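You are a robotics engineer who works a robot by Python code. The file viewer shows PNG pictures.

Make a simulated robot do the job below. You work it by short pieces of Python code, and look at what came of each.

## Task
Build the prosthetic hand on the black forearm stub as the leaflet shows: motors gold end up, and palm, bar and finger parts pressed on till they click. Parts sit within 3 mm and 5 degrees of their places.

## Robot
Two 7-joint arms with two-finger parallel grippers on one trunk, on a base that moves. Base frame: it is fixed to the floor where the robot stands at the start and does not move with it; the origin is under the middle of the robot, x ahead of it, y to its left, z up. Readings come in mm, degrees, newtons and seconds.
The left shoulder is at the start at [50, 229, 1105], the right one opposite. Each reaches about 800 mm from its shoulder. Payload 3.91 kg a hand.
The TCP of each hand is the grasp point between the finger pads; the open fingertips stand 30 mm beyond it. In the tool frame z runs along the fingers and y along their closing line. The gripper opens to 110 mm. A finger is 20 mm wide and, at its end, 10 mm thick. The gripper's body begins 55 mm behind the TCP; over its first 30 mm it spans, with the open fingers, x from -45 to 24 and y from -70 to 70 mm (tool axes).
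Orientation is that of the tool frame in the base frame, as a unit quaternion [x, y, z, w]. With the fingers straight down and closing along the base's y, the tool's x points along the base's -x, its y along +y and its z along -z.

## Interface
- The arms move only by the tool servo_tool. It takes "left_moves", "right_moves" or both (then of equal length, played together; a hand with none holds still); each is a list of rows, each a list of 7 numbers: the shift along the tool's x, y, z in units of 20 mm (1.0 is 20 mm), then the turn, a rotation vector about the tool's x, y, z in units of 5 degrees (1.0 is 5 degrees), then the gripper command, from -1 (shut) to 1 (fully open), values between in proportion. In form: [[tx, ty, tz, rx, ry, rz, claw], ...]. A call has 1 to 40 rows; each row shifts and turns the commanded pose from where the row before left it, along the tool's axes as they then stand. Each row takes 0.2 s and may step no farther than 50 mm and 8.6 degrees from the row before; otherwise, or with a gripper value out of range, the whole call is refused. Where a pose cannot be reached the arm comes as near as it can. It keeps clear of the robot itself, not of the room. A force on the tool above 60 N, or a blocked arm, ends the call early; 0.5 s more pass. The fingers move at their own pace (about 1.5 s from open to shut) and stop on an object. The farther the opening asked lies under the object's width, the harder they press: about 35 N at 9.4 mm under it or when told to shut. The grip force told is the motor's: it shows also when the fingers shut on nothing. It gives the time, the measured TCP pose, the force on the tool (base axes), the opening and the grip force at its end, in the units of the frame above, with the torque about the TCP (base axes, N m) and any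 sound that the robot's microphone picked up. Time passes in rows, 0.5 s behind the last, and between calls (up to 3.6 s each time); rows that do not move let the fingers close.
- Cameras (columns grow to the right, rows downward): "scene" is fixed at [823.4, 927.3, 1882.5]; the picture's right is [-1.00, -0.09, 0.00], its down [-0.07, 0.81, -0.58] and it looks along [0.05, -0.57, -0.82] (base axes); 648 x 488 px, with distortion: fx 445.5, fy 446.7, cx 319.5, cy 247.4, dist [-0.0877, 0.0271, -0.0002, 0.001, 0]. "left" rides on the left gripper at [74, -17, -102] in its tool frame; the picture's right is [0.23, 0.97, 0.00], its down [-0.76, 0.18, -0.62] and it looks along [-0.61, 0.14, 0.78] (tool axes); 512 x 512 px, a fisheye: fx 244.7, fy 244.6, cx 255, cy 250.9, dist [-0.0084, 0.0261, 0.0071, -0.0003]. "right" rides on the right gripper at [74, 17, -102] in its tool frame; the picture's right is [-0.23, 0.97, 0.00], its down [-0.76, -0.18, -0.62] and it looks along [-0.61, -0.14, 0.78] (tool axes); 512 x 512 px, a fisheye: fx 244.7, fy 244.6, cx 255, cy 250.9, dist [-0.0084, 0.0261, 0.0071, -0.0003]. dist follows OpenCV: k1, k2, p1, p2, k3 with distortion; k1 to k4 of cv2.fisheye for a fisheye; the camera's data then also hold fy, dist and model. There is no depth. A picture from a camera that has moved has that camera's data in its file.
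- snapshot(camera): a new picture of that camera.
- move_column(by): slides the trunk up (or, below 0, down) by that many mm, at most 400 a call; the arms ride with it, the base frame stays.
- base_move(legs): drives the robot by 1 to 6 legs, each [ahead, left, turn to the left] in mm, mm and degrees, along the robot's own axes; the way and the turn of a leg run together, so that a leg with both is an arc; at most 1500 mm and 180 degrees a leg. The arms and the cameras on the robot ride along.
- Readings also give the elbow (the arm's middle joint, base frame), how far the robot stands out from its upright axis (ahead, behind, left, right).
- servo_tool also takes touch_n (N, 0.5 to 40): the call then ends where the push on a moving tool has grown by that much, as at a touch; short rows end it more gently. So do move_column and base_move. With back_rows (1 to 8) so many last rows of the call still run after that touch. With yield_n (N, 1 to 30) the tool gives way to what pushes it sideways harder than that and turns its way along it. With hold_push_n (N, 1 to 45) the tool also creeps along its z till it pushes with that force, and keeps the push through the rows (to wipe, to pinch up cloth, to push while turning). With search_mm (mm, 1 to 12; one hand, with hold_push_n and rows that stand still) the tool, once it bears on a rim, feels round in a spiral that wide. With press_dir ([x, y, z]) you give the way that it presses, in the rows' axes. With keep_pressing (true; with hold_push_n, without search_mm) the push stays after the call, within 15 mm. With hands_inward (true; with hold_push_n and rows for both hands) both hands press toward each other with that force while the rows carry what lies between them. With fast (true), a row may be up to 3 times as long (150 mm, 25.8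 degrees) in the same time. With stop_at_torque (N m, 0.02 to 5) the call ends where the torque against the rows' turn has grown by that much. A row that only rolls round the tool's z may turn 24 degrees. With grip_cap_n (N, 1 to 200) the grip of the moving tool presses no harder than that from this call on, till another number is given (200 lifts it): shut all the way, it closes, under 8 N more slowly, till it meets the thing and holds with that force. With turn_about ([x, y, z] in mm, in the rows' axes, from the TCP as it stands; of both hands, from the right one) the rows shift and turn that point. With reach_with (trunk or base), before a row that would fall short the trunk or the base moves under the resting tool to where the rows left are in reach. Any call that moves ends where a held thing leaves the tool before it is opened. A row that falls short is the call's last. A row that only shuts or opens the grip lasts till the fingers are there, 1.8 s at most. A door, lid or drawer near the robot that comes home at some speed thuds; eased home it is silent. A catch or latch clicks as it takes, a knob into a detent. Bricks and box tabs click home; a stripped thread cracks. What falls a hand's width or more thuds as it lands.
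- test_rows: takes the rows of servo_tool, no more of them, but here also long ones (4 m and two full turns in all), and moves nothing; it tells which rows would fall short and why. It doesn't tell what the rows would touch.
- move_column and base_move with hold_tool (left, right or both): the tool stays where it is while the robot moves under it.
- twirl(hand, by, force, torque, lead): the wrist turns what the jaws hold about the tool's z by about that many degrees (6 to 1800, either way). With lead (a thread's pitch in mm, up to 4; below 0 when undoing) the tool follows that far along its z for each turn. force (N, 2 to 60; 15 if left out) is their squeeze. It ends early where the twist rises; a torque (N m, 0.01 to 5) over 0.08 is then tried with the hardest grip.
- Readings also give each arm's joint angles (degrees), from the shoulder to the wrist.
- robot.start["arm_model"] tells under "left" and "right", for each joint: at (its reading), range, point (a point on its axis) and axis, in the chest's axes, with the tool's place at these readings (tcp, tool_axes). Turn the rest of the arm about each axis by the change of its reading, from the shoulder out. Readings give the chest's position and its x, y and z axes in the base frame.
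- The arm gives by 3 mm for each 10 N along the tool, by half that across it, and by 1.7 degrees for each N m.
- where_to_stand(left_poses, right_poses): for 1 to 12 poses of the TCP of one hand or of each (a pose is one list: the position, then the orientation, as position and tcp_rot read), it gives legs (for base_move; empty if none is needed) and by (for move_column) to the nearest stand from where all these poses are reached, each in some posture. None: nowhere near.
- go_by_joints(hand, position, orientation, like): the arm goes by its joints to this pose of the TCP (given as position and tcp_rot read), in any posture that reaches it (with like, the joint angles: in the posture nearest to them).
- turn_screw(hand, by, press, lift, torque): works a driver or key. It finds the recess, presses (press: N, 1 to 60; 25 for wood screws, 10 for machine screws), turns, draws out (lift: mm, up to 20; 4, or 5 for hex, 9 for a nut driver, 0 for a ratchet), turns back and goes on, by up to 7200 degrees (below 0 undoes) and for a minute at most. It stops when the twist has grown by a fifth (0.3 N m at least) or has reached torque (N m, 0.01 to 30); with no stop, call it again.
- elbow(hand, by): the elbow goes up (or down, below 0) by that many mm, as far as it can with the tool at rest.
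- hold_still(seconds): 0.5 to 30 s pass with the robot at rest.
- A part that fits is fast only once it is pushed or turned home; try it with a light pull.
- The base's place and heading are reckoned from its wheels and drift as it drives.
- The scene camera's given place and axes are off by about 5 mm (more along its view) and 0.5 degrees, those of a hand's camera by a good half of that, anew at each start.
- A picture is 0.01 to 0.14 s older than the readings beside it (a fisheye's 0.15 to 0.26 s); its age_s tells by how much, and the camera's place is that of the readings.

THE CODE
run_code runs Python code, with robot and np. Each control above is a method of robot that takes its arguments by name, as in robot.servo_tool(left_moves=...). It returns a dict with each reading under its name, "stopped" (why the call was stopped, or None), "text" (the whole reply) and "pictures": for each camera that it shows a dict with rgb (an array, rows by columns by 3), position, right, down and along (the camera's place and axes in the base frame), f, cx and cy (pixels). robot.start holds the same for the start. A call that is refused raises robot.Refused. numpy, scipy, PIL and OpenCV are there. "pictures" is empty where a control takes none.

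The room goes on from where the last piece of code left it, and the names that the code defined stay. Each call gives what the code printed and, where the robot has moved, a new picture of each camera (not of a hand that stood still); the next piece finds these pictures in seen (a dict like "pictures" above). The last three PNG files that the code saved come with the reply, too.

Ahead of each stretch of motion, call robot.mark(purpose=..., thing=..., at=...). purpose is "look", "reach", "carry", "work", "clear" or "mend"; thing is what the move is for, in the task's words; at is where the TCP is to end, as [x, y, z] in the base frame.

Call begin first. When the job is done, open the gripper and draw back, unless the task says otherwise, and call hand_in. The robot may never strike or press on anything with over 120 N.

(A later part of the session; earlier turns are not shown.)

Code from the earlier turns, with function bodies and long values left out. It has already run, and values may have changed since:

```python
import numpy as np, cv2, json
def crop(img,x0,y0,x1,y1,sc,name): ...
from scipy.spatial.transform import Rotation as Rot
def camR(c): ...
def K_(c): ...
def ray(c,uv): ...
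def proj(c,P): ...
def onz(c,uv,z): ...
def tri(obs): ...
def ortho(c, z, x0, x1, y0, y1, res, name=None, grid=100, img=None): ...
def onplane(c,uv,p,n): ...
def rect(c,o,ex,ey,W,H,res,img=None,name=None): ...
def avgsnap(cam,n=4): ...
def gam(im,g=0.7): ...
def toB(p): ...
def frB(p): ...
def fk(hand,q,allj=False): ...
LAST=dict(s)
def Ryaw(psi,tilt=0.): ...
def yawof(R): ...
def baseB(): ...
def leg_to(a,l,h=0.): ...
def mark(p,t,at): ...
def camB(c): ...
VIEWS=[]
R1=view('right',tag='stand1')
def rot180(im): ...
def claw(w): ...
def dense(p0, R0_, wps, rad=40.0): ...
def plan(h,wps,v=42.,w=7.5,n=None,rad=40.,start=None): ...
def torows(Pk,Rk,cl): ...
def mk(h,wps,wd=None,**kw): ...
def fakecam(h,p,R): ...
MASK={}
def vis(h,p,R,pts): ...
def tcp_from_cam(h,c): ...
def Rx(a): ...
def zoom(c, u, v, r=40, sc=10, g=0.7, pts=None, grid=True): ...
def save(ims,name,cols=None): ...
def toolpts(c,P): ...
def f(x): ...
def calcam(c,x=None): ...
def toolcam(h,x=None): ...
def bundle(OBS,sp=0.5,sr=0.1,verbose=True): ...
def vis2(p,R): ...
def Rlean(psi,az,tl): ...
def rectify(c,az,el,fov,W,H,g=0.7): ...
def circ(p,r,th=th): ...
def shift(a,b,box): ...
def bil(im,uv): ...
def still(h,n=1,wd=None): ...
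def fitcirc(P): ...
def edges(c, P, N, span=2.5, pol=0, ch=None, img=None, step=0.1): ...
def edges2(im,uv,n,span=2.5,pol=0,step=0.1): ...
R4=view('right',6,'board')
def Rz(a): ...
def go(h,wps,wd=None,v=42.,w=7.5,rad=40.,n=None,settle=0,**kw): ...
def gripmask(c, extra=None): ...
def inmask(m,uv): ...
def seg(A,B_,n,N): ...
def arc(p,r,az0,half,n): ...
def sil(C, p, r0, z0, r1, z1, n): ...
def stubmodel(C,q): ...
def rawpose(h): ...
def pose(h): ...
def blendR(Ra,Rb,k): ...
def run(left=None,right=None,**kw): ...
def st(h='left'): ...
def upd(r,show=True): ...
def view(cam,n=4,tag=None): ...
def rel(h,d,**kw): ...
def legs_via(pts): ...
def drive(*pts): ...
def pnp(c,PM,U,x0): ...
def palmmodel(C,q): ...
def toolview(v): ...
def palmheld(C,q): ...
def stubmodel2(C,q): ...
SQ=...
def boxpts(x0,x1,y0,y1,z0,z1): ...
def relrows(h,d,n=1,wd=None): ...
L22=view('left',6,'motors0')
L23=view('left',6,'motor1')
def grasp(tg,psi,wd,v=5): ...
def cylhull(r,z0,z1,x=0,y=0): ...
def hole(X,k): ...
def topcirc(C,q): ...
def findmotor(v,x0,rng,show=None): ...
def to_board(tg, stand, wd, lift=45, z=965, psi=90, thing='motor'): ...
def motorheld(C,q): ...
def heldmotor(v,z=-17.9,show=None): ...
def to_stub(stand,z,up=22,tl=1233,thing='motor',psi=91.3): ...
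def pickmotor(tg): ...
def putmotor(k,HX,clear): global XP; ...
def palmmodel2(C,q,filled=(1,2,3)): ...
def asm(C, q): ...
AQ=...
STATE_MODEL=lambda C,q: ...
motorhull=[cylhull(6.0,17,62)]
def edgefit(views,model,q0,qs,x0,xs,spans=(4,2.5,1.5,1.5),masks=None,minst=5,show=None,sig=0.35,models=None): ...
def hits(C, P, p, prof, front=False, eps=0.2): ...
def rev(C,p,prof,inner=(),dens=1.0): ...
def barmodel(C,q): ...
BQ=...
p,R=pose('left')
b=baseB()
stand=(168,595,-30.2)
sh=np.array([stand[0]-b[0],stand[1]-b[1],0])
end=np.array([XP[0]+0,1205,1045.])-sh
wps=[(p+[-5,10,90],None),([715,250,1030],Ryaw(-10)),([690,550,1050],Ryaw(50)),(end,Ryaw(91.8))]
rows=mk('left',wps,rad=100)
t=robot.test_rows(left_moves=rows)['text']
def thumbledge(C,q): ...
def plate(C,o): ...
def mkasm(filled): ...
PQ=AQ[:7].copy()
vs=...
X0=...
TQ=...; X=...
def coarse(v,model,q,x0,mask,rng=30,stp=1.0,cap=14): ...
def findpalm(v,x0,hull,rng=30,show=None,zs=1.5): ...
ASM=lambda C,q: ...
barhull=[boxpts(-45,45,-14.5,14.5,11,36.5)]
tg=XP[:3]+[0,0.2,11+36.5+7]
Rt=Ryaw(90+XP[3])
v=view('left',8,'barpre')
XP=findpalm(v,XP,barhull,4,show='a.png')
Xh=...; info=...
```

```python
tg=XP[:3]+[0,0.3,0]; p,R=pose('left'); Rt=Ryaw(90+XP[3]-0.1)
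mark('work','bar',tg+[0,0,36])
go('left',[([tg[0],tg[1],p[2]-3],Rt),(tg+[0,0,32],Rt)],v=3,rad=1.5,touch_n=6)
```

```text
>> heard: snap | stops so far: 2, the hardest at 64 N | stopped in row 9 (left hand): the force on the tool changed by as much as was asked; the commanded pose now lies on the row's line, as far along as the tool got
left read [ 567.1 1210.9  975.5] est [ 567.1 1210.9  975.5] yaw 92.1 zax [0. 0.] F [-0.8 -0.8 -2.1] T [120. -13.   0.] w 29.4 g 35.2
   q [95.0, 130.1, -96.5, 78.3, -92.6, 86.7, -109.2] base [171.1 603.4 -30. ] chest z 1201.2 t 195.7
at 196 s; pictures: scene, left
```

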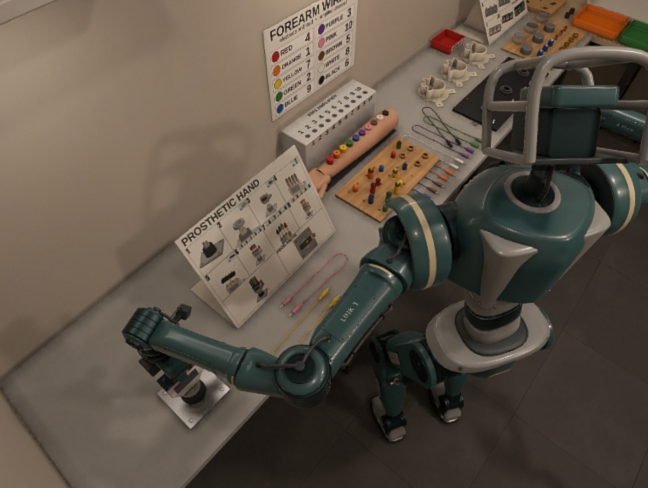

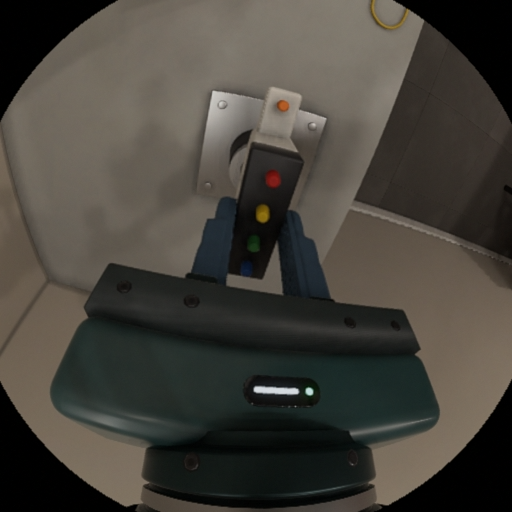

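```python
def pullcheck(d=2.2):
    z0=rawpose('left')[0][2]; F0=toB(LAST['left_contact_force'])
    run(relrows('left',[0,0,d],2)+still('left',3)); F=toB(LAST['left_contact_force'])
    print('pull: F before',F0,'after',F,'dz read',round(rawpose('left')[0][2]-z0,1)); return F[2]<-3
v1=view('left',6,'barseat')
ok=pullcheck(); print(ok)
if ok:
    mark('clear','bar',XP[:3]+[0,0,100])
    p,R=pose('left')
    run(relrows('left',[0,0,-1.5],1,44)+still('left',1,44)+mk('left',[(p+[0,0,58],None)],44,v=20,start=(p+[0,0,-1.5],R))+still('left',2,44)); st()
    v2=view('left',8,'bardone')
    def asmbar(C,q): return thumbledge(C,TQ[:6])+plate(C,TQ[6:9])+[(e[0]@Rz(q[3]).T+q[:3],)+tuple(e[1:]) for e in barmodel(C-q[:3],BQ)[:4]+barmodel(C-q[:3],BQ)[5:]]
    BO,X,info=edgefit([v1,v2],asmbar,[0,0,17,0],[1,1,2,1],[XP*[1,1,1,1,0,0]]*2,[3,3,1.5,1,.15,.15],show='a.png',spans=(3,2,1.5),masks=[gripmask(dict(v1,w=34)),gripmask(v2)])
    print(np.round(BO,2).tolist(),np.round(X,2).tolist(),info['med'],info['inl'],info['sd'][:4])
```

```text
>> stops so far: 2, the hardest at 64 N
pull: F before [-0.8 -0.8 -2.1] after [ 3.   0.4 -7.2] dz read 0.0
True
>> stops so far: 2, the hardest at 64 N
left read [ 568.1 1209.  1035. ] est [ 567.4 1210.2 1035.5] yaw 92.1 zax [ 0.1 -0.1] F [0.  0.6 0.5] T [ -6.   8. -10.] w 43.5 g 0.0
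   q [89.8, 130.0, -85.4, 78.6, -90.7, 94.5, -109.0] base [171.1 603.4 -30. ] chest z 1200.4 t 198.5
[0.67, -0.05, 17.87, -0.51] [[566.29, 1210.59, 937.18, 2.32, -0.07, 0.15], [566.64, 1210.3, 937.05, 2.25, -0.0, 0.07]] [0.32, 0.22] [0.84, 0.93] [0.1 0.1 0.3 0.1]
at 199 s; pictures: scene, left, a.png
```

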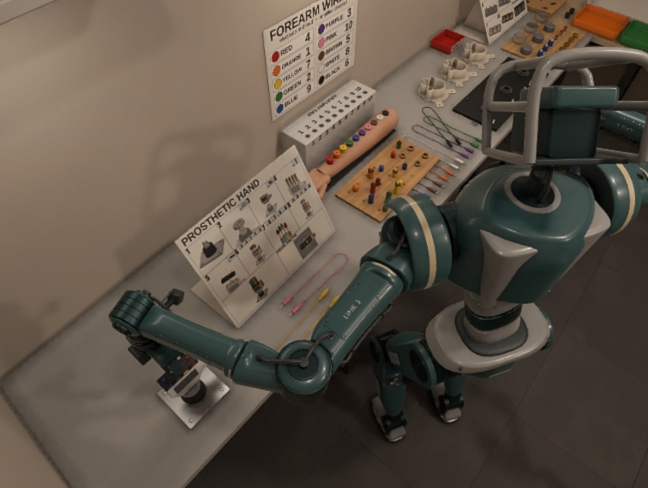

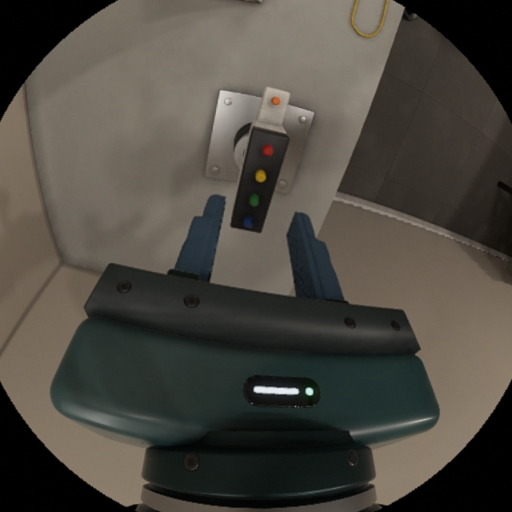

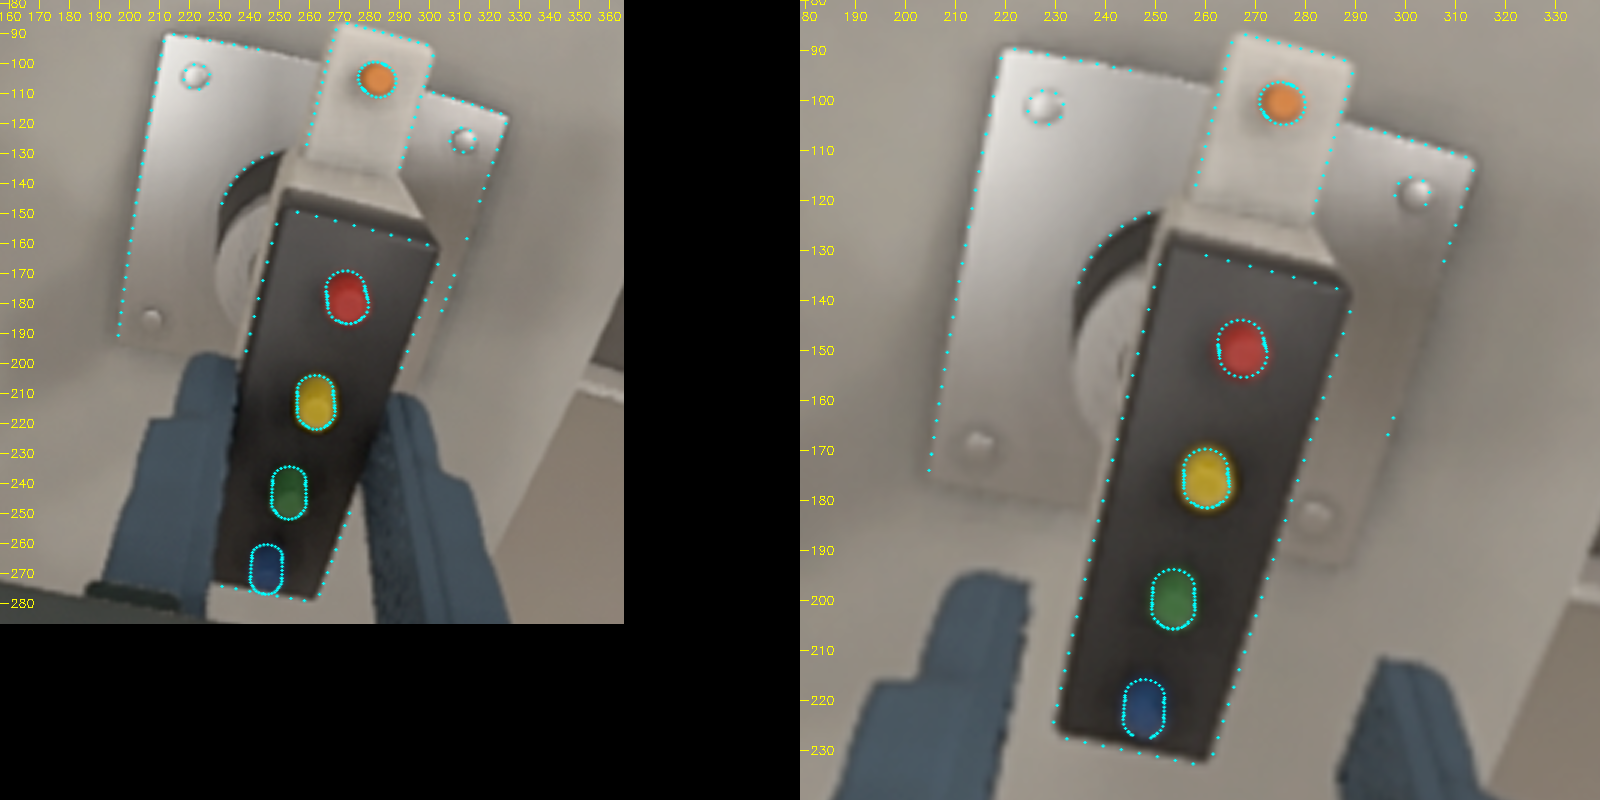

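```python
XP=X[1].copy()
def prepose(p,psi,stand):
    # pose to take now so that, after driving to stand, the hand is at p with yaw psi
    if stand is None: return np.array(p,float),psi
    b=baseB(); d=Rz(b[2]-stand[2])@(np.array(p,float)-[stand[0],stand[1],0]); return d+[b[0],b[1],0],psi+b[2]-stand[2]
def to_board(tg,stand,wd,lift=45,z=955,psi=90,thing='finger part',pre=None,start=None,zt=1040):
    p,R=pose('left') if start is None else start; end,ps=prepose([tg[0],tg[1],z],psi,stand); zt=max(p[2]+lift+5,zt)
    mark('reach',thing,tg)
    wps=([(p+[0,0,lift],None)] if lift>0 else [])+[([p[0]+30,p[1]-140,zt],None),([665,790,max(1045,zt-25)],None)]
    if end[1]<520: wps+=[([min(end[0],675),max(end[1]+40,min(560,end[1]+120)),1015],Ryaw(ps))]
    wps+=[(end,Ryaw(ps))]
    rows=(pre or [])+mk('left',wps,wd,rad=90,start=start)+(still('left',2,wd) if stand is None else [])
    t=robot.test_rows(left_moves=rows)['text']
    if 'short' in t: raise RuntimeError(t)
    run(rows); st()
    if stand is not None: drive(stand); st()
    return view('left',6,'board')
STAND=(174,572,-38)
VF1=to_board([699,353,865],STAND,36,lift=0,thing='orange base segment')
save(zoom(calcam(VF1),270,165,100,5),'a.png')
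```

```text
>> stops so far: 2, the hardest at 64 N
left read [722.4 457.9 953.1] est [721.8 459.  954.3] yaw 97.8 zax [0.1 0.2] F [-0.6  0.3  0.4] T [-49. -35. -10.] w 35.6 g 0.1
   q [83.8, 28.3, -90.1, 75.1, -94.6, 85.7, -5.0] base [171.1 603.4 -30. ] chest z 1199.7 t 203.2
>> stops so far: 2, the hardest at 64 N
drive [[20.0, -24.4, -8.0]] -> [173.1 569.8 -37.7] [634.0, 295.0, 421.0, 602.0]
left read [700.3 352.8 954.7] est [700.3 352.8 954.7] yaw 90.0 zax [0.2 0. ] F [-0.5  0.4  0.5] T [  1. -36. -10.] w 35.6 g 0.2
   q [83.8, 28.4, -90.1, 75.3, -94.7, 85.6, -4.9] base [173.1 569.8 -37.7] chest z 1198.1 t 204.5
at 204 s; pictures: scene, right, left, a.png
```

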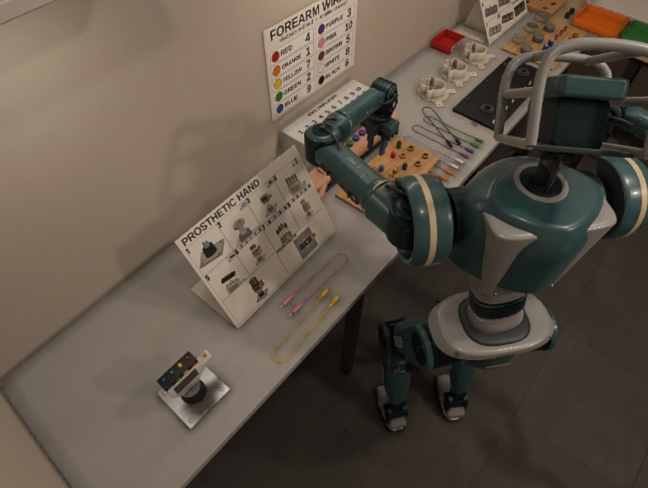

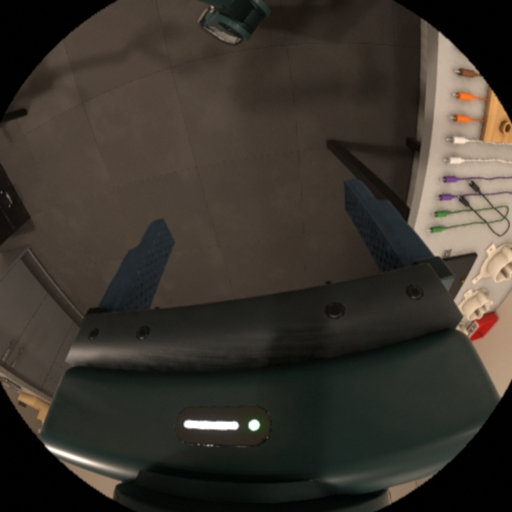

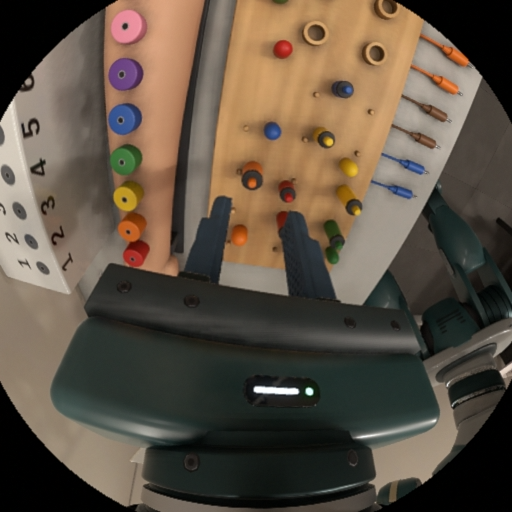

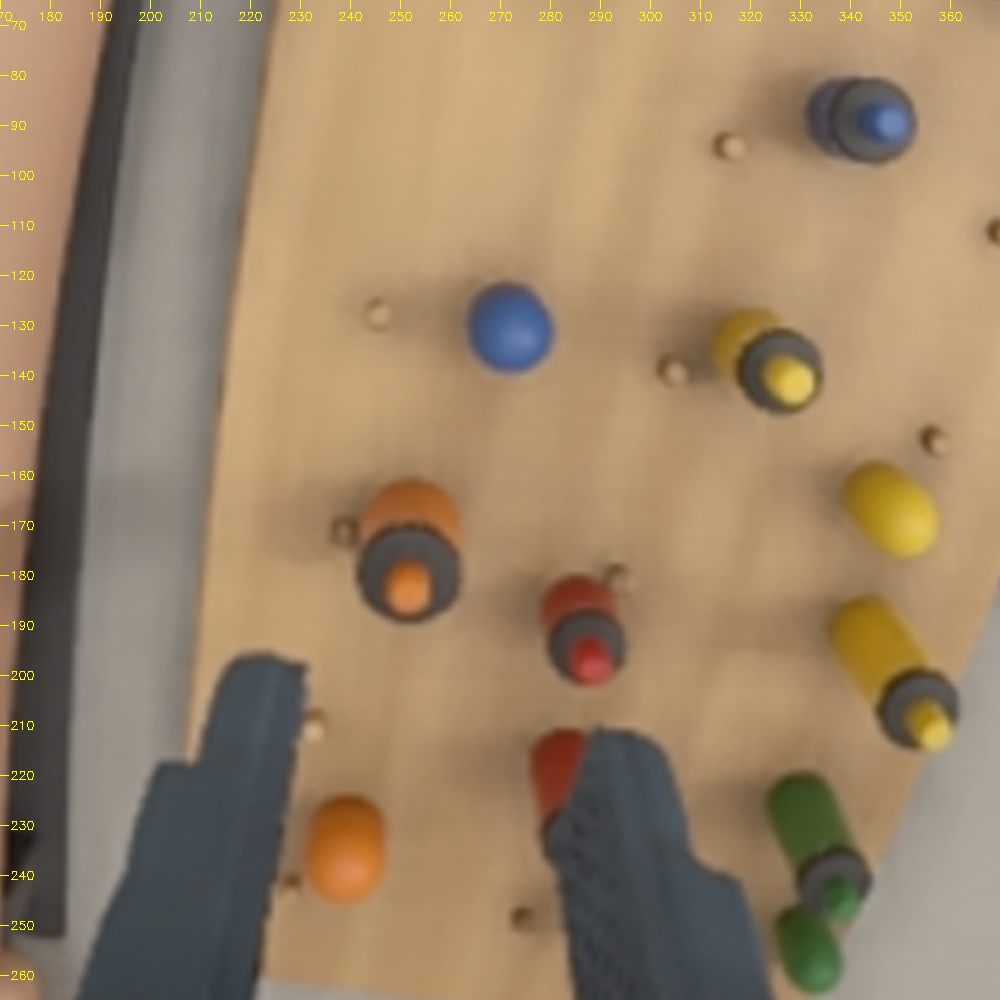

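```python
ZB=807.
def segprof(r_,L,pr=3.5,ph=9.5,cap=3.): return [(0,r_),(L-cap,r_),(L,r_),(L+0.01,pr),(L+ph-1.5,pr),(L+ph,pr-0.65)]
def segmodel(C,q): return [rev(C,[0,0,0],segprof(q[0],q[1],q[2],q[3],q[4]),inner=(1,3,4,5))]
def tipprof(r_,L,d):
    return [(0,r_),(L-d,r_)]+[(L-d+d*np.sin(t),r_*np.cos(t)) for t in np.radians([25,45,62,78])]
def tipmodel(C,q): return [rev(C,[0,0,0],tipprof(q[0],q[1],q[2]))]
c=calcam(VF1); p0=onz(c,(252,170.5),ZB); print(p0)
q,X,info=edgefit([VF1],segmodel,[10,32,3.5,9.5,3],[1.5,6,.3,.5,1.5],[[p0[0],p0[1],ZB,0,0,0]],[3,3,.01,.01,.01,.01],spans=(3,2,1.5,1.5),show='b.png')
print(np.round(q,2).tolist(),np.round(X,2).tolist(),info['med'],info['inl'],info['sd'][:7])
tg=X[0][:3]; zt=ZB+q[1]+q[3]
assert 835<zt<865
go('left',[([tg[0],tg[1],zt+68],Ryaw(90)),([tg[0],tg[1],zt+44],Ryaw(90))],36,v=16,rad=20,settle=2)
VF2=view('left',6,'opre')
q,X,info=edgefit([VF1,VF2],segmodel,q,[1.5,6,.3,1,1.5],[X[0],X[0]],[3,3,1,.01,.01,.01],spans=(3,2,1.5,1.5),show='a.png')
print(np.round(q,2).tolist(),np.round(X,2).tolist(),info['med'],info['inl'],info['sd'][:7])
```

```text
[702.4 364.4 807. ]
[10.22, 31.25, 4.0, 9.63, 3.0] [[702.53, 363.24, 807.0, 0.0, 0.0, 0.0]] [0.19] [0.86] [0.1 0.7 0.1 0.3 0.6 0.1 0.2]
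>> stops so far: 2, the hardest at 64 N
left read [702.3 361.9 891.4] est [702.4 362.8 891.7] yaw 90.0 zax [ 0.  -0.2] F [ 0.9 -0.9  0.8] T [  3. -22. -10.] w 35.6 g 0.0
   q [77.9, 28.6, -92.3, 73.5, -98.1, 79.3, -6.1] base [173.1 569.6 -37.7] chest z 1198.1 t 206.1
[10.34, 30.9, 4.15, 9.79, 2.49] [[702.46, 363.47, 806.36, 0.0, 0.0, 0.0], [703.44, 363.87, 807.87, 0.0, 0.0, 0.0]] [0.19, 0.23] [0.88, 0.88] [0.1 0.4 0.  0.3 0.4 0.1 0.3]
at 206 s; pictures: scene, left, b.png, a.png
```

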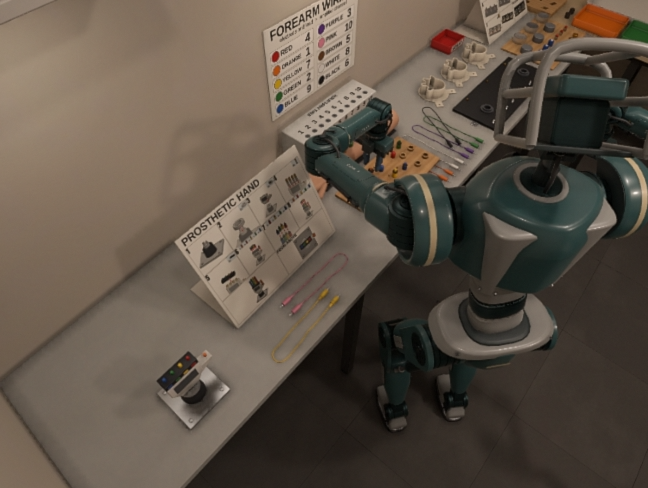

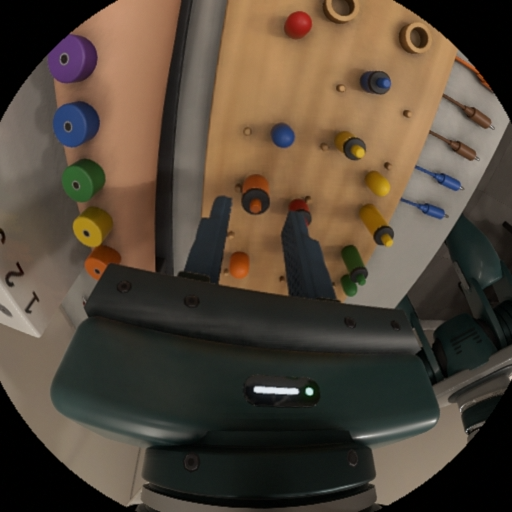

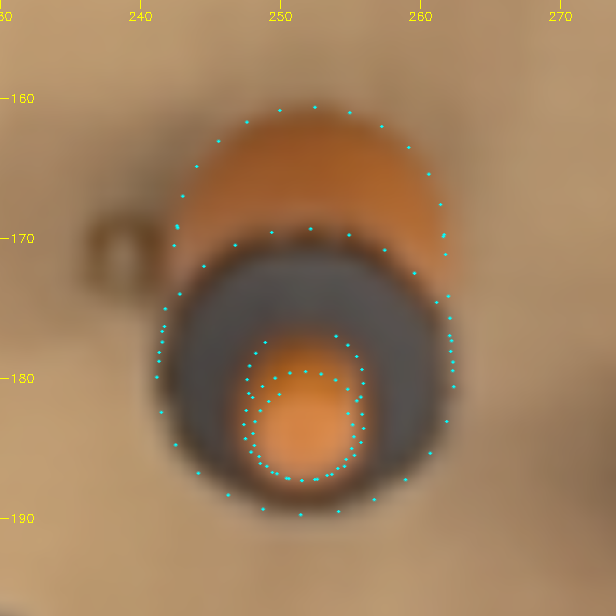

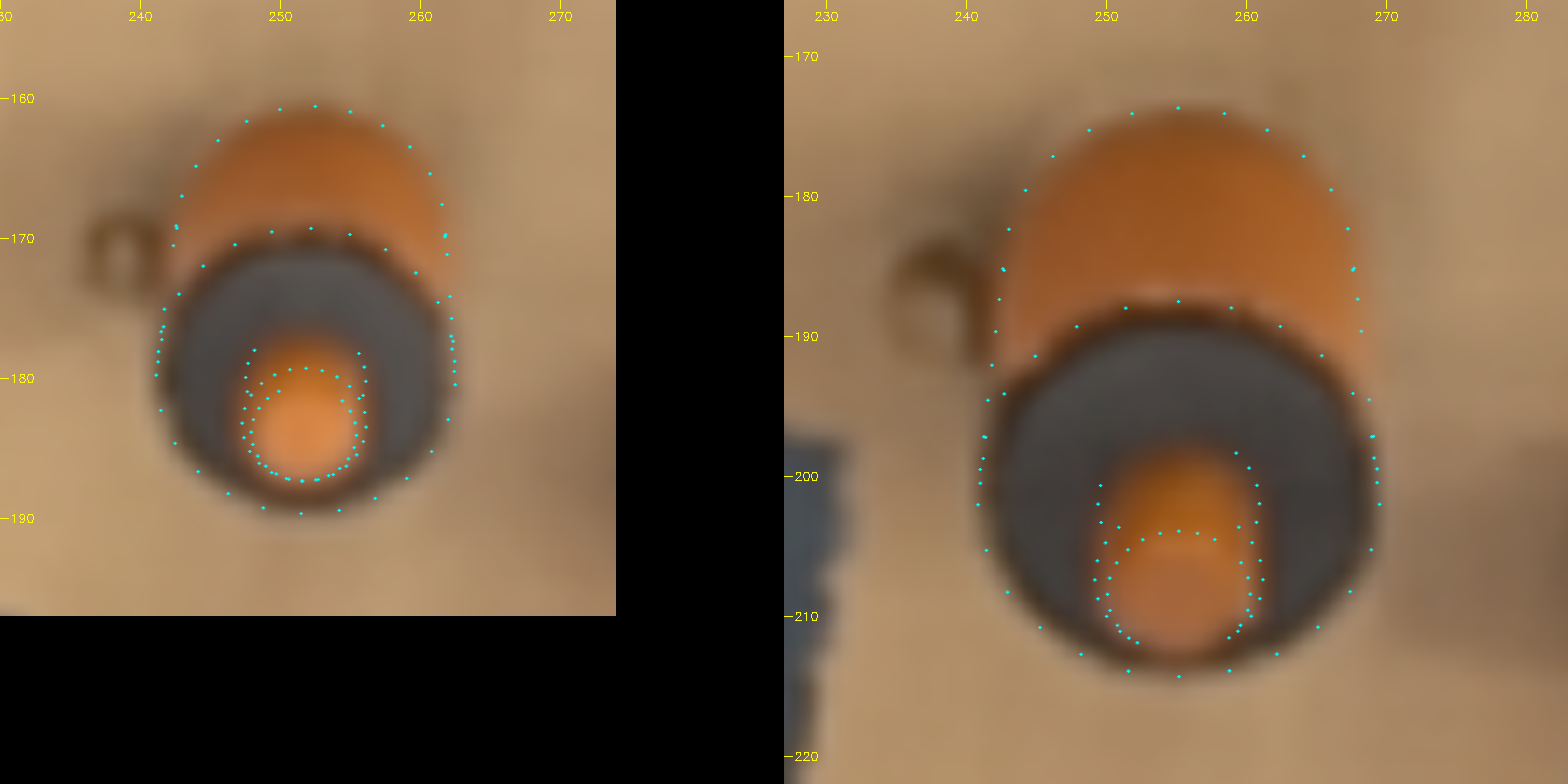

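```python
q_or,X_or=q.copy(),X[1].copy()
P1={'orange_p':(703,347),'blue_p':(635,434),'red_p':(658,397),'green_p':(597,394),'yellow_p':(599,345),
 'red_m':(665,358),'yellow_m':(646,290),'blue_m':(641,239),'green_m':(717,167),
 'orange_t':(704,426),'blue_t':(695,297),'red_t':(704,219),'green_t':(581,431),'yellow_t':(608,312)}
DR=X_or[:2]-np.array(P1['orange_p']); print(DR)
L0_={'orange_p':31,'blue_p':30,'red_p':36,'green_p':36,'yellow_p':40,'red_m':22,'yellow_m':25,'blue_m':18,'green_m':23}
def rmask():
    m=cv2.erode(MASK['right'],np.ones((7,7),np.uint8))>0; return m
PART={}; ims=[]
for k,p in P1.items():
    tip=k.endswith('_t'); mod=tipmodel if tip else segmodel
    q0=[10 if k[0]=='o' else 8,22,9] if tip else [10.3 if k[0]=='o' else 8.3,L0_[k],3.5,9.6,2.5]
    qs=[1,4,2] if tip else [1,5,.4,.4,.3]
    vs=[];xs_=[];ms=[]
    for v,off in((R4,(0,0)),(R1,(0,0)),(VF1,DR),(VF2,DR),(L22,(-4,1)),(L23,(-4,1))):
        x=np.r_[np.array(p)+off,ZB,0,0,0]; m=rmask() if v['cam']=='right' else gripmask(v)
        c=calcam(v); uv=proj(c,np.r_[circ(x[:3],10),circ(x[:3]+[0,0,q0[1]+8],9)])
        if inmask(m,uv).mean()<0.97: continue
        x,sc=coarse(v,mod,q0,x,m,5); vs.append(v); xs_.append(x); ms.append(m)
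    q,X,info=edgefit(vs,mod,q0,qs,xs_,[3,3,.7,.01,.01,.01],masks=ms,spans=(2.5,1.5,1.2))
    cur=[X[i][:2] for i,v in enumerate(vs) if v is VF1 or v is VF2]
    pos=np.mean(cur,0) if cur else X[0][:2]+DR
    PART[k]=dict(q=q,pos=pos,tip=tip,mod=mod)
    print(k,np.round(q,1).tolist(),'pos',pos,len(cur),[v['tag'] for v in vs],info['med'],np.round(info['sd'][:2],1))
```

```text
[ 0.4 16.9]
orange_p [10.3, 31.2, 4.1, 9.7, 2.6] pos [703.  363.5] 2 ['stand1', 'board', 'opre'] [0.3, 0.17, 0.2] [0.1 0.3]
blue_p [8.6, 27.5, 3.6, 10.1, 3.0] pos [636.  451.5] 0 ['board', 'stand1'] [0.23, 0.2] [0.1 0.5]
red_p [8.6, 35.5, 3.5, 9.5, 3.1] pos [658.1 413.7] 0 ['board', 'stand1'] [0.23, 0.17] [0.1 0.5]
green_p [8.7, 36.1, 4.1, 10.8, 3.0] pos [597.6 411.2] 0 ['board', 'stand1'] [0.19, 0.26] [0.1 0.6]
yellow_p [8.8, 41.1, 3.6, 8.9, 3.4] pos [595.5 361.1] 2 ['stand1', 'board', 'opre'] [0.21, 0.2, 0.23] [0.1 0.3]
red_m [8.1, 22.0, 3.8, 9.6, 2.5] pos [664.7 373.8] 0 ['stand1'] [0.23] [0.1 1. ]
yellow_m [8.3, 26.1, 3.7, 8.9, 3.0] pos [644.7 306.4] 2 ['board', 'stand1', 'board', 'opre'] [0.22, 0.23, 0.18, 0.2] [0.  0.3]
blue_m [8.4, 17.2, 3.4, 10.5, 2.8] pos [640.9 254. ] 2 ['board', 'stand1', 'board', 'opre', 'motors0'] [0.28, 0.34, 0.17, 0.17, 0.2] [0.  0.3]
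green_m [8.4, 23.0, 3.5, 10.2, 2.9] pos [718.3 181.7] 0 ['stand1', 'motors0', 'motor1'] [0.35, 0.13, 0.15] [0.  0.3]
orange_t [9.7, 23.6, 9.8] pos [706.2 444.4] 0 ['board', 'stand1'] [0.09, 0.15] [0.1 0.6]
blue_t [8.2, 22.1, 8.1] pos [694.3 315.4] 2 ['stand1', 'board', 'opre'] [0.2, 0.09, 0.09] [0.1 0.6]
red_t [8.1, 23.7, 8.5] pos [705.2 235.2] 2 ['board', 'stand1', 'board', 'opre', 'motors0', 'motor1'] [0.2, 0.19, 0.1, 0.09, 0.11, 0.11] [0.  0.3]
green_t [8.0, 23.3, 8.7] pos [582.2 448.3] 0 ['board', 'stand1'] [0.09, 0.1] [0.1 1.2]
yellow_t [7.9, 25.5, 10.1] pos [605.9 329.1] 2 ['board', 'stand1', 'board', 'opre', 'motors0'] [0.17, 0.23, 0.12, 0.17, 0.15] [0.1 0.3]
at 206 s; pictures: none, as the robot has not moved
```

```python
def heldfit(v,k,zb,show=None):
    P=PART[k]; ct=toolcam('left'); w=v['w']
    m=np.ones((512,512),np.uint8)
    for sg in(-1,1):
        B_=np.array([[x,sg*(w/2+y),z] for x in(-10.5,10.5) for y in(0.8,12) for z in(30.5,-70)])
        cv2.fillConvexPoly(m,cv2.convexHull(np.round(proj(ct,B_)).astype(np.int32)),0)
    _,X,info=edgefit([toolview(v)],P['mod'],P['q'],[1e-3]*len(P['q']),[[0,0,zb,0,0,0]],[.4,2,.6,.01,.6,.3],masks=[m>0],spans=(3,1.5,1.5),show=show)
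    print('held',np.round(X[0],2).tolist(),info['n'],info['med'],info['inl'],np.round(info['sd'][-6:],2).tolist()); return X[0]
def placefit(v,k,rng=5,show=None,x0=None):
    P=PART[k]; m=gripmask(v); x=np.r_[P['pos'],ZB,0,0,0] if x0 is None else x0
    x,sc=coarse(v,P['mod'],P['q'],x,m,rng)
    _,X,info=edgefit([v],P['mod'],P['q'],[1e-3]*len(P['q']),[x],[3,3,1,.01,.01,.01],masks=[m],spans=(2.5,1.5,1.2),show=show)
    print(k,np.round(X[0][:3],2).tolist(),sc,info['n'],info['med'],info['inl']); return X[0]
x=placefit(VF2,'orange_p')
mark('reach','orange base segment',[x[0],x[1],850])
grasp(np.array([x[0],x[1],x[2]+42.5]),90,32)
v=view('left',6,'grip'); HX=heldfit(v,'orange_p',-42.5,'a.png')
```

```text
orange_p [703.49, 363.71, 807.87] (10.4, 5.7) [98] [0.23] [0.91]
>> stops so far: 2, the hardest at 64 N
left read [702.6 363.9 849.1] est [703.2 363.8 849.9] yaw 89.9 zax [ 0.1 -0.1] F [ 0.3 -0.5 -0.3] T [ -6.   8. -30.] w 31.5 g 0.0
   q [74.1, 27.2, -93.4, 70.0, -100.1, 75.2, -7.4] base [173.1 569.6 -37.7] chest z 1198.1 t 208.5
>> stops so far: 2, the hardest at 64 N
left read [702.5 364.  849. ] est [703.1 363.8 849.8] yaw 89.9 zax [ 0.2 -0.1] F [0.4 0.1 0.3] T [-6.  8. 10.] w 19.3 g 35.4
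   q [74.1, 27.2, -93.5, 70.0, -100.1, 75.2, -7.4] base [173.1 569.6 -37.7] chest z 1198.1 t 209.3
held [-0.53, -0.21, -42.25, 0.0, 0.51, 0.29] [61] [0.4] [0.74] [0.12, 0.22, 0.4, 0.0, 0.25, 0.17]
at 209 s; pictures: scene, left, a.png
```

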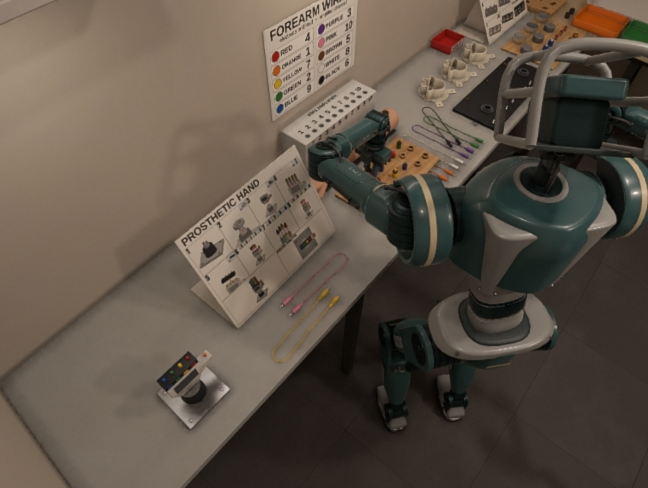

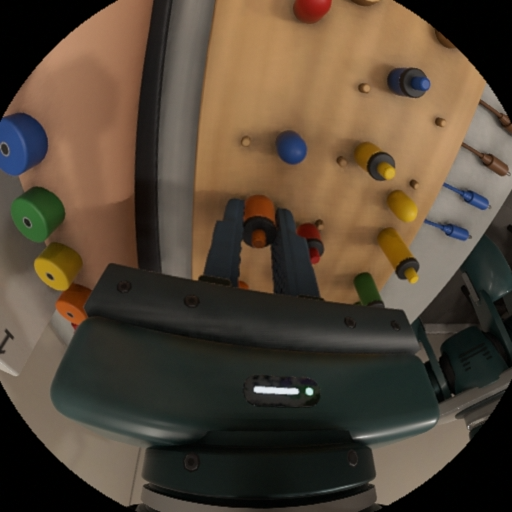

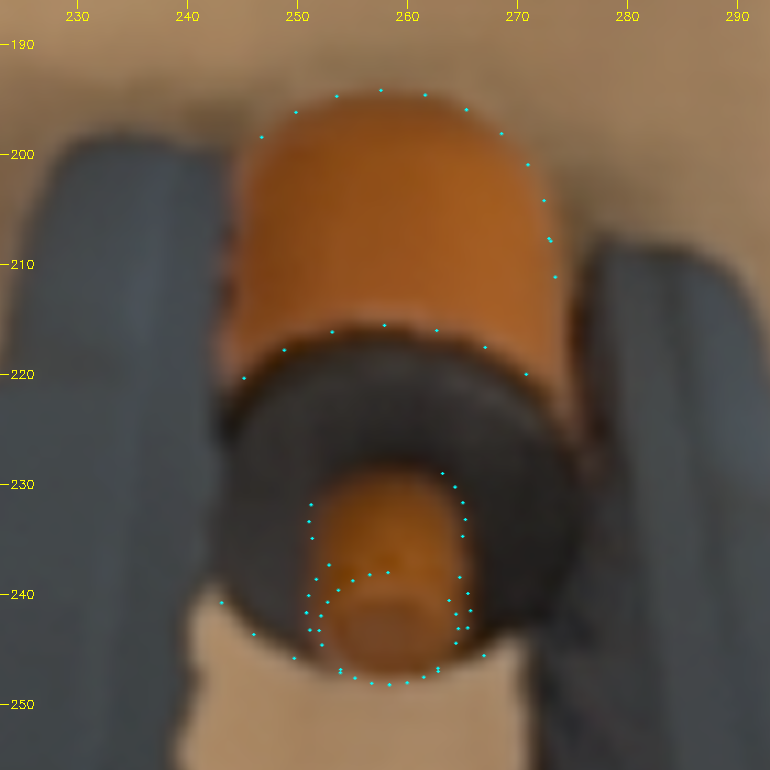

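```python
FY={'blue':33.,'green':11.,'yellow':-11.,'red':-33.}
def fingerbase(col):
    if col=='orange': return np.array([0,TQ[3],TQ[2]])
    return BO[:3]+Rz(BO[3])@np.array([0,FY[col],0])
STACK={c:[] for c in('orange','blue','green','yellow','red')}   # placed parts: (key, base xyz in palm frame)
def profof(k):
    q=PART[k]['q']; return tipprof(*q) if PART[k]['tip'] else segprof(*q)
def seat(col):
    if not STACK[col]: return fingerbase(col)
    k,b=STACK[col][-1]; return b+[0,0,PART[k]['q'][1]]
def stackprof(col,stack=None):
    stack=STACK[col] if stack is None else stack
    b0=fingerbase(col)
    if not stack:
        r_,ph=(TQ[4],TQ[5]) if col=='orange' else (BQ[3],BQ[5]); return b0,[(0,r_),(ph-1.5,r_),(ph,r_-0.65)],()
    prof=[]; inner=[]
    for i,(k,b) in enumerate(stack):
        pr=[(z+b[2]-b0[2],r_) for z,r_ in profof(k)]
        if i<len(stack)-1: pr=pr[:3]
        if not PART[k]['tip']: inner+=[len(prof)+1]+([len(prof)+3,len(prof)+4,len(prof)+5] if i==len(stack)-1 else [len(prof)+2])
        prof+=[(z+(0.02 if i and j==0 else 0),r_) for j,(z,r_) in enumerate(pr)]
    b=stack[-1][1]; return np.array([b[0],b[1],b0[2]]),prof,tuple(inner)
def make_asm():
    SP={c:stackprof(c) for c in STACK}
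    def f(C,q):
        E=[e+(np.ones(len(e[0]),bool),) for e in thumbledge(C,TQ[:6])[:3]+plate(C,TQ[6:9])]
        hx,hy=BQ[:2]; Rb=Rz(BO[3])
        for e in(seg([-hx,-hy+3,0],[-hx,hy-3,0],24,[-1,0,0]),seg([hx,-hy+3,0],[hx,hy-3,0],24,[1,0,0]),seg([-hx+3,hy,0],[hx-3,hy,0],8,[0,1,0]),seg([-hx+3,-hy,0],[hx-3,-hy,0],8,[0,-1,0])):
            E.append((e[0]@Rb.T+BO[:3],e[1],np.ones(len(e[0]),bool)))
        own=[None]*len(E)
        for c,(b,pr,inn) in SP.items(): E.append(rev(C,b,pr,inn)); own.append(c)
        if q is not None and getattr(f,'C',None) is not None and np.linalg.norm(f.C-C)<1.5: return [(e[0],e[1],V) for e,V in zip(E,f.V)]
        out=[]
        for e,o in zip(E,own):
            V=e[2].copy()
            for c,(b,pr,inn) in SP.items():
                if c!=o: V&=~hits(C,e[0],b,pr,True,eps=-1.0)
            out.append((e[0],e[1],V))
        f.C=C.copy(); f.V=[e[2] for e in out]; return out
    return f
ASM=make_asm()
def parthull(k,HX):
    q=PART[k]['q']; top=q[1]+(0 if PART[k]['tip'] else q[3])
    return [cylhull(q[0]-0.7,-HX[2]-q[1],-HX[2]-1.5,-HX[1],-HX[0]),cylhull(3.5,-HX[2]-top,-HX[2],-HX[1],-HX[0])]
def world(X,p): return X[:3]+Rot.from_euler('xyz',[X[4],X[5],X[3]],degrees=True).as_matrix()@np.asarray(p,float)
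def carry(k,HX,stand=None,above=45,zt=1050):
    col=k.split('_')[0]; tg=world(XP*[1,1,1,1,0,0],seat(col)); zend=tg[2]+9.5+above-HX[2]; p,R=pose('left')
    psi=90+XP[3]; end,ps=prepose([tg[0],tg[1],zend],psi,stand); zt=max(zt,zend+10)
    mark('carry',NAME[k],tg-[0,0,HX[2]])
    r1=mk('left',[(p+[0,0,30],None)],v=12); s0=(p+[0,0,30],R)
    wps=[(p+[0,0,85],None),([min(p[0],665),min(p[1]+230,620),max(1015,zt-40)],None),([660,790,zt],None)]
    if end[1]>1050: wps+=[([end[0]+35,end[1]-150,zt],Ryaw(ps))]
    wps+=[(end,Ryaw(ps))]
    rows=r1+mk('left',wps,rad=100,start=s0)+(still('left',2) if stand is None else [])
    t=robot.test_rows(left_moves=rows)['text']
    if 'short' in t: raise RuntimeError(t)
    run(rows); st()
    if stand is not None: drive(stand); st()
    return view('left',6,'stub')
NAME={k:k.split('_')[0]+{'p':' finger base part','m':' finger middle part','t':' fingertip'}[k[-1]] for k in PART}
K='orange_p'
v=carry(K,HX,above=60)
HX=heldfit(v,K,HX[2],'b.png')
XP=findpalm(v,XP,parthull(K,HX),12,show='a.png')
```

```text
>> stops so far: 2, the hardest at 64 N
left read [ 571.8 1140.7 1022.5] est [ 570.2 1141.2 1021.9] yaw 92.2 zax [0. 0.] F [-0.2  0.6 -0.4] T [ -2. -14.   0.] w 19.3 g 35.4
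   q [91.6, 142.4, -86.5, 85.3, -91.5, 94.2, -107.0] base [173.1 569.6 -37.7] chest z 1194.6 t 215.2
held [-0.58, -0.33, -42.11, 0.0, 0.55, 0.49] [67] [0.31] [0.72] [0.12, 0.22, 0.39, 0.0, 0.25, 0.17]
palm [564.14, 1209.56, 936.24, 2.34, -0.06, 0.32] (4.7, 2.9) [158] [0.19] [0.89] [0.1, 0.19, 0.47, 0.07]
at 215 s; pictures: scene, left, b.png, a.png
```

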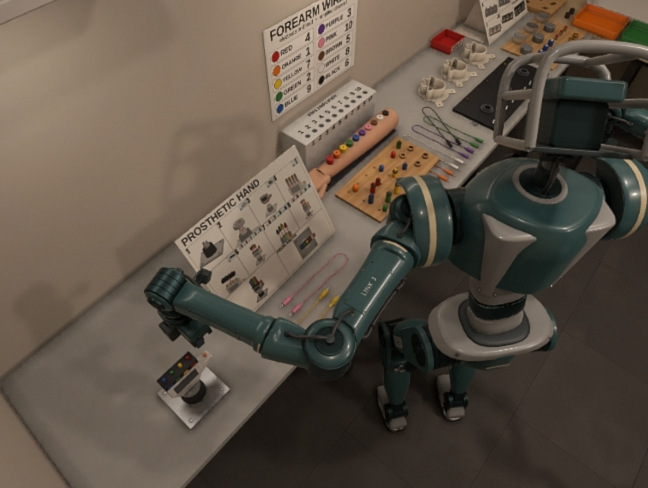

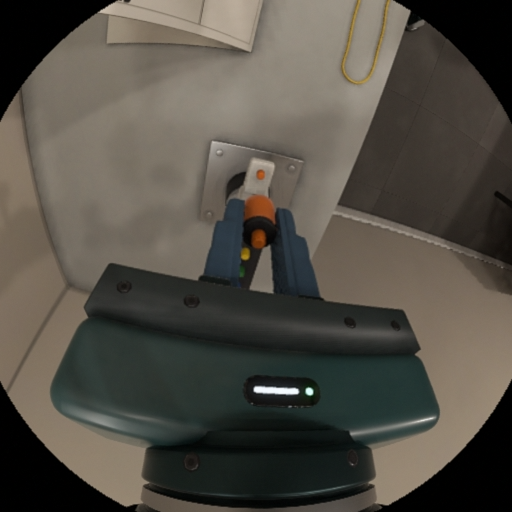

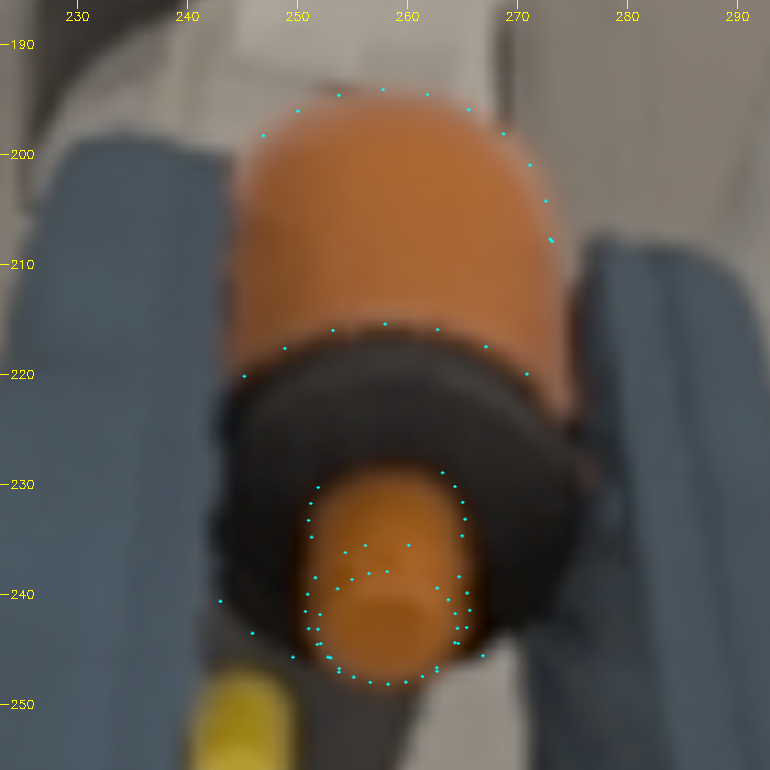

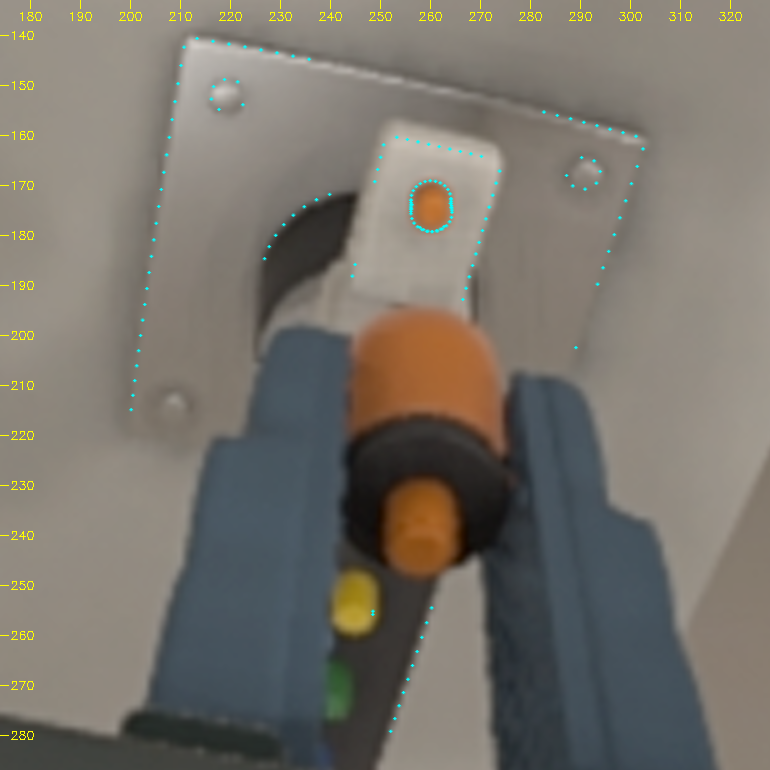

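```python
def handoff(HX):
    return np.array([0.45*HX[0]-0.05,HX[1],HX[2]])
def aim(K,HX):
    col=K.split('_')[0]; s_=world(XP,seat(col)); return s_-Rz(XP[3])@handoff(HX)
def approach(K,HX,gap=7):
    global XP
    tg=aim(K,HX)+[0,0,9.5+gap]; Rt=Ryaw(90+XP[3]); p,R=pose('left')
    go('left',[(tg+[0,0,min(14,0.6*(p[2]-tg[2]))],Rt),(tg,Rt)],v=12,rad=8,settle=2)
    v=view('left',8,'pre'); XP=findpalm(v,XP,parthull(K,HX),3,show='a.png')
    d=aim(K,HX)-pose('left')[0]; print('corr',d); return v,d
def press(K,HX,F=7,over=4):
    tg=aim(K,HX); p,R=pose('left'); mark('work',NAME[K],tg)
    r=go('left',[([tg[0],tg[1],p[2]-2.5],None),(tg-[0,0,over],None)],v=3,rad=1.2,touch_n=F)
    print('height over seat %.1f'%(rawpose('left')[0][2]-tg[2])); return 'snap' in r['text'] or 'click' in r['text']
v,d=approach(K,HX)
if np.linalg.norm(d[:2])<2.5: print(press(K,HX))
```

```text
>> stops so far: 2, the hardest at 64 N
left read [ 568.2 1140.4  966.4] est [ 567.5 1140.8  967.3] yaw 92.4 zax [ 0.1 -0.1] F [-0.  -0.3  0. ] T [  3. -22.  10.] w 19.3 g 35.1
   q [97.4, 143.3, -95.7, 85.3, -95.7, 88.1, -107.3] base [173.1 569.6 -37.7] chest z 1201.2 t 217.1
palm [564.01, 1209.06, 935.95, 2.31, 0.12, 0.25] (1.7, 0) [98] [0.19] [0.87] [0.1, 0.19, 0.34, 0.09]
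corr [ -0.5  -0.2 -16.6]
>> stops so far: 2, the hardest at 64 N | stopped in row 8 (left hand): the force on the tool changed by as much as was asked; the commanded pose now lies on the row's line, as far along as the tool got
left read [ 567.9 1140.8  956.3] est [ 567.9 1140.8  956.3] yaw 92.4 zax [0. 0.] F [-0.2 -0.6  1.8] T [ 22.   3. -10.] w 19.3 g 35.3
   q [98.8, 143.5, -97.1, 85.1, -96.8, 87.5, -107.5] base [173.1 569.6 -37.7] chest z 1201.1 t 219.1
height over seat 5.6
False
at 219 s; pictures: scene, left, a.png
```

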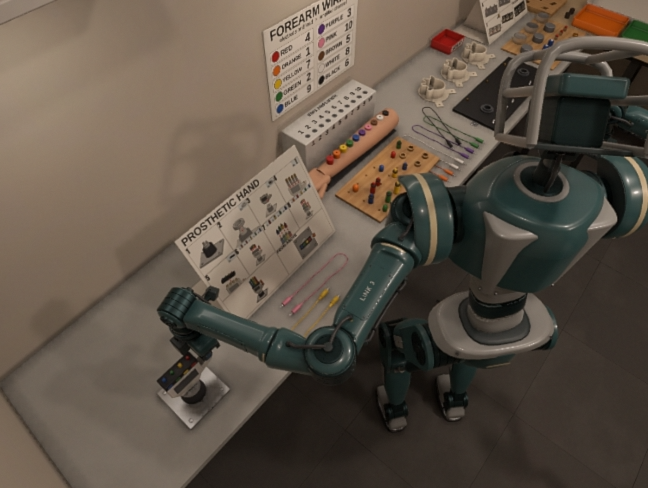

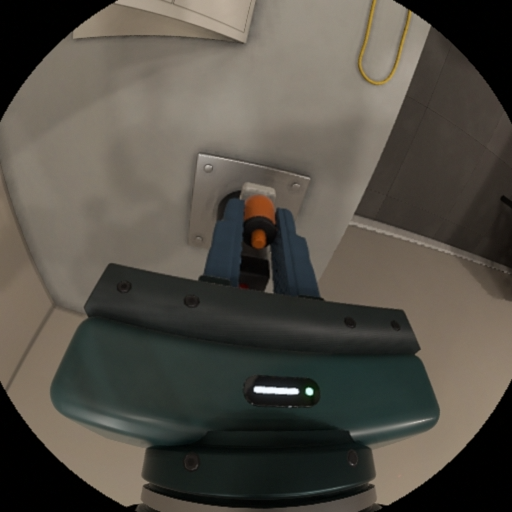

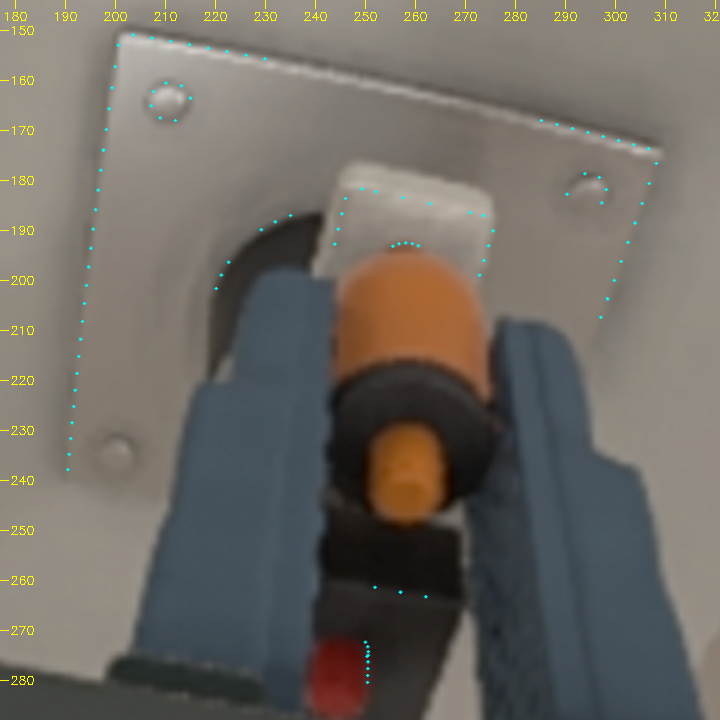

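```python
v=view('left',8,'stop'); Xa=findpalm(v,XP,parthull(K,HX),0,show='a.png'); H2=heldfit(v,K,HX[2])
p,R=pose('left'); bot=p+R@Ryaw(90).T@handoff(H2); print('part bottom - seat',bot-world(Xa,seat('orange')))
c=calcam(v)
pts=np.array([world(Xa,[x,-45.9,0]) for x in np.linspace(-14,14,8)]+[world(Xa,[x,-45,z]) for x in np.linspace(-14,14,8) for z in(1.9,17.9)])
save(zoom(c,255,265,30,14,0.45,pts=proj(c,pts)),'b.png')
```

```text
palm [564.73, 1209.7, 935.39, 2.36, -0.0, 0.02] None [71] [0.21] [0.85] [0.21, 0.21, 0.38, 0.09]
held [-0.41, -0.66, -42.11, 0.0, 0.1, 0.21] [65] [0.24] [0.85] [0.13, 0.23, 0.38, 0.0, 0.26, 0.18]
part bottom - seat [ 0.1 -0.7  6. ]
at 219 s; pictures: a.png, b.png
```

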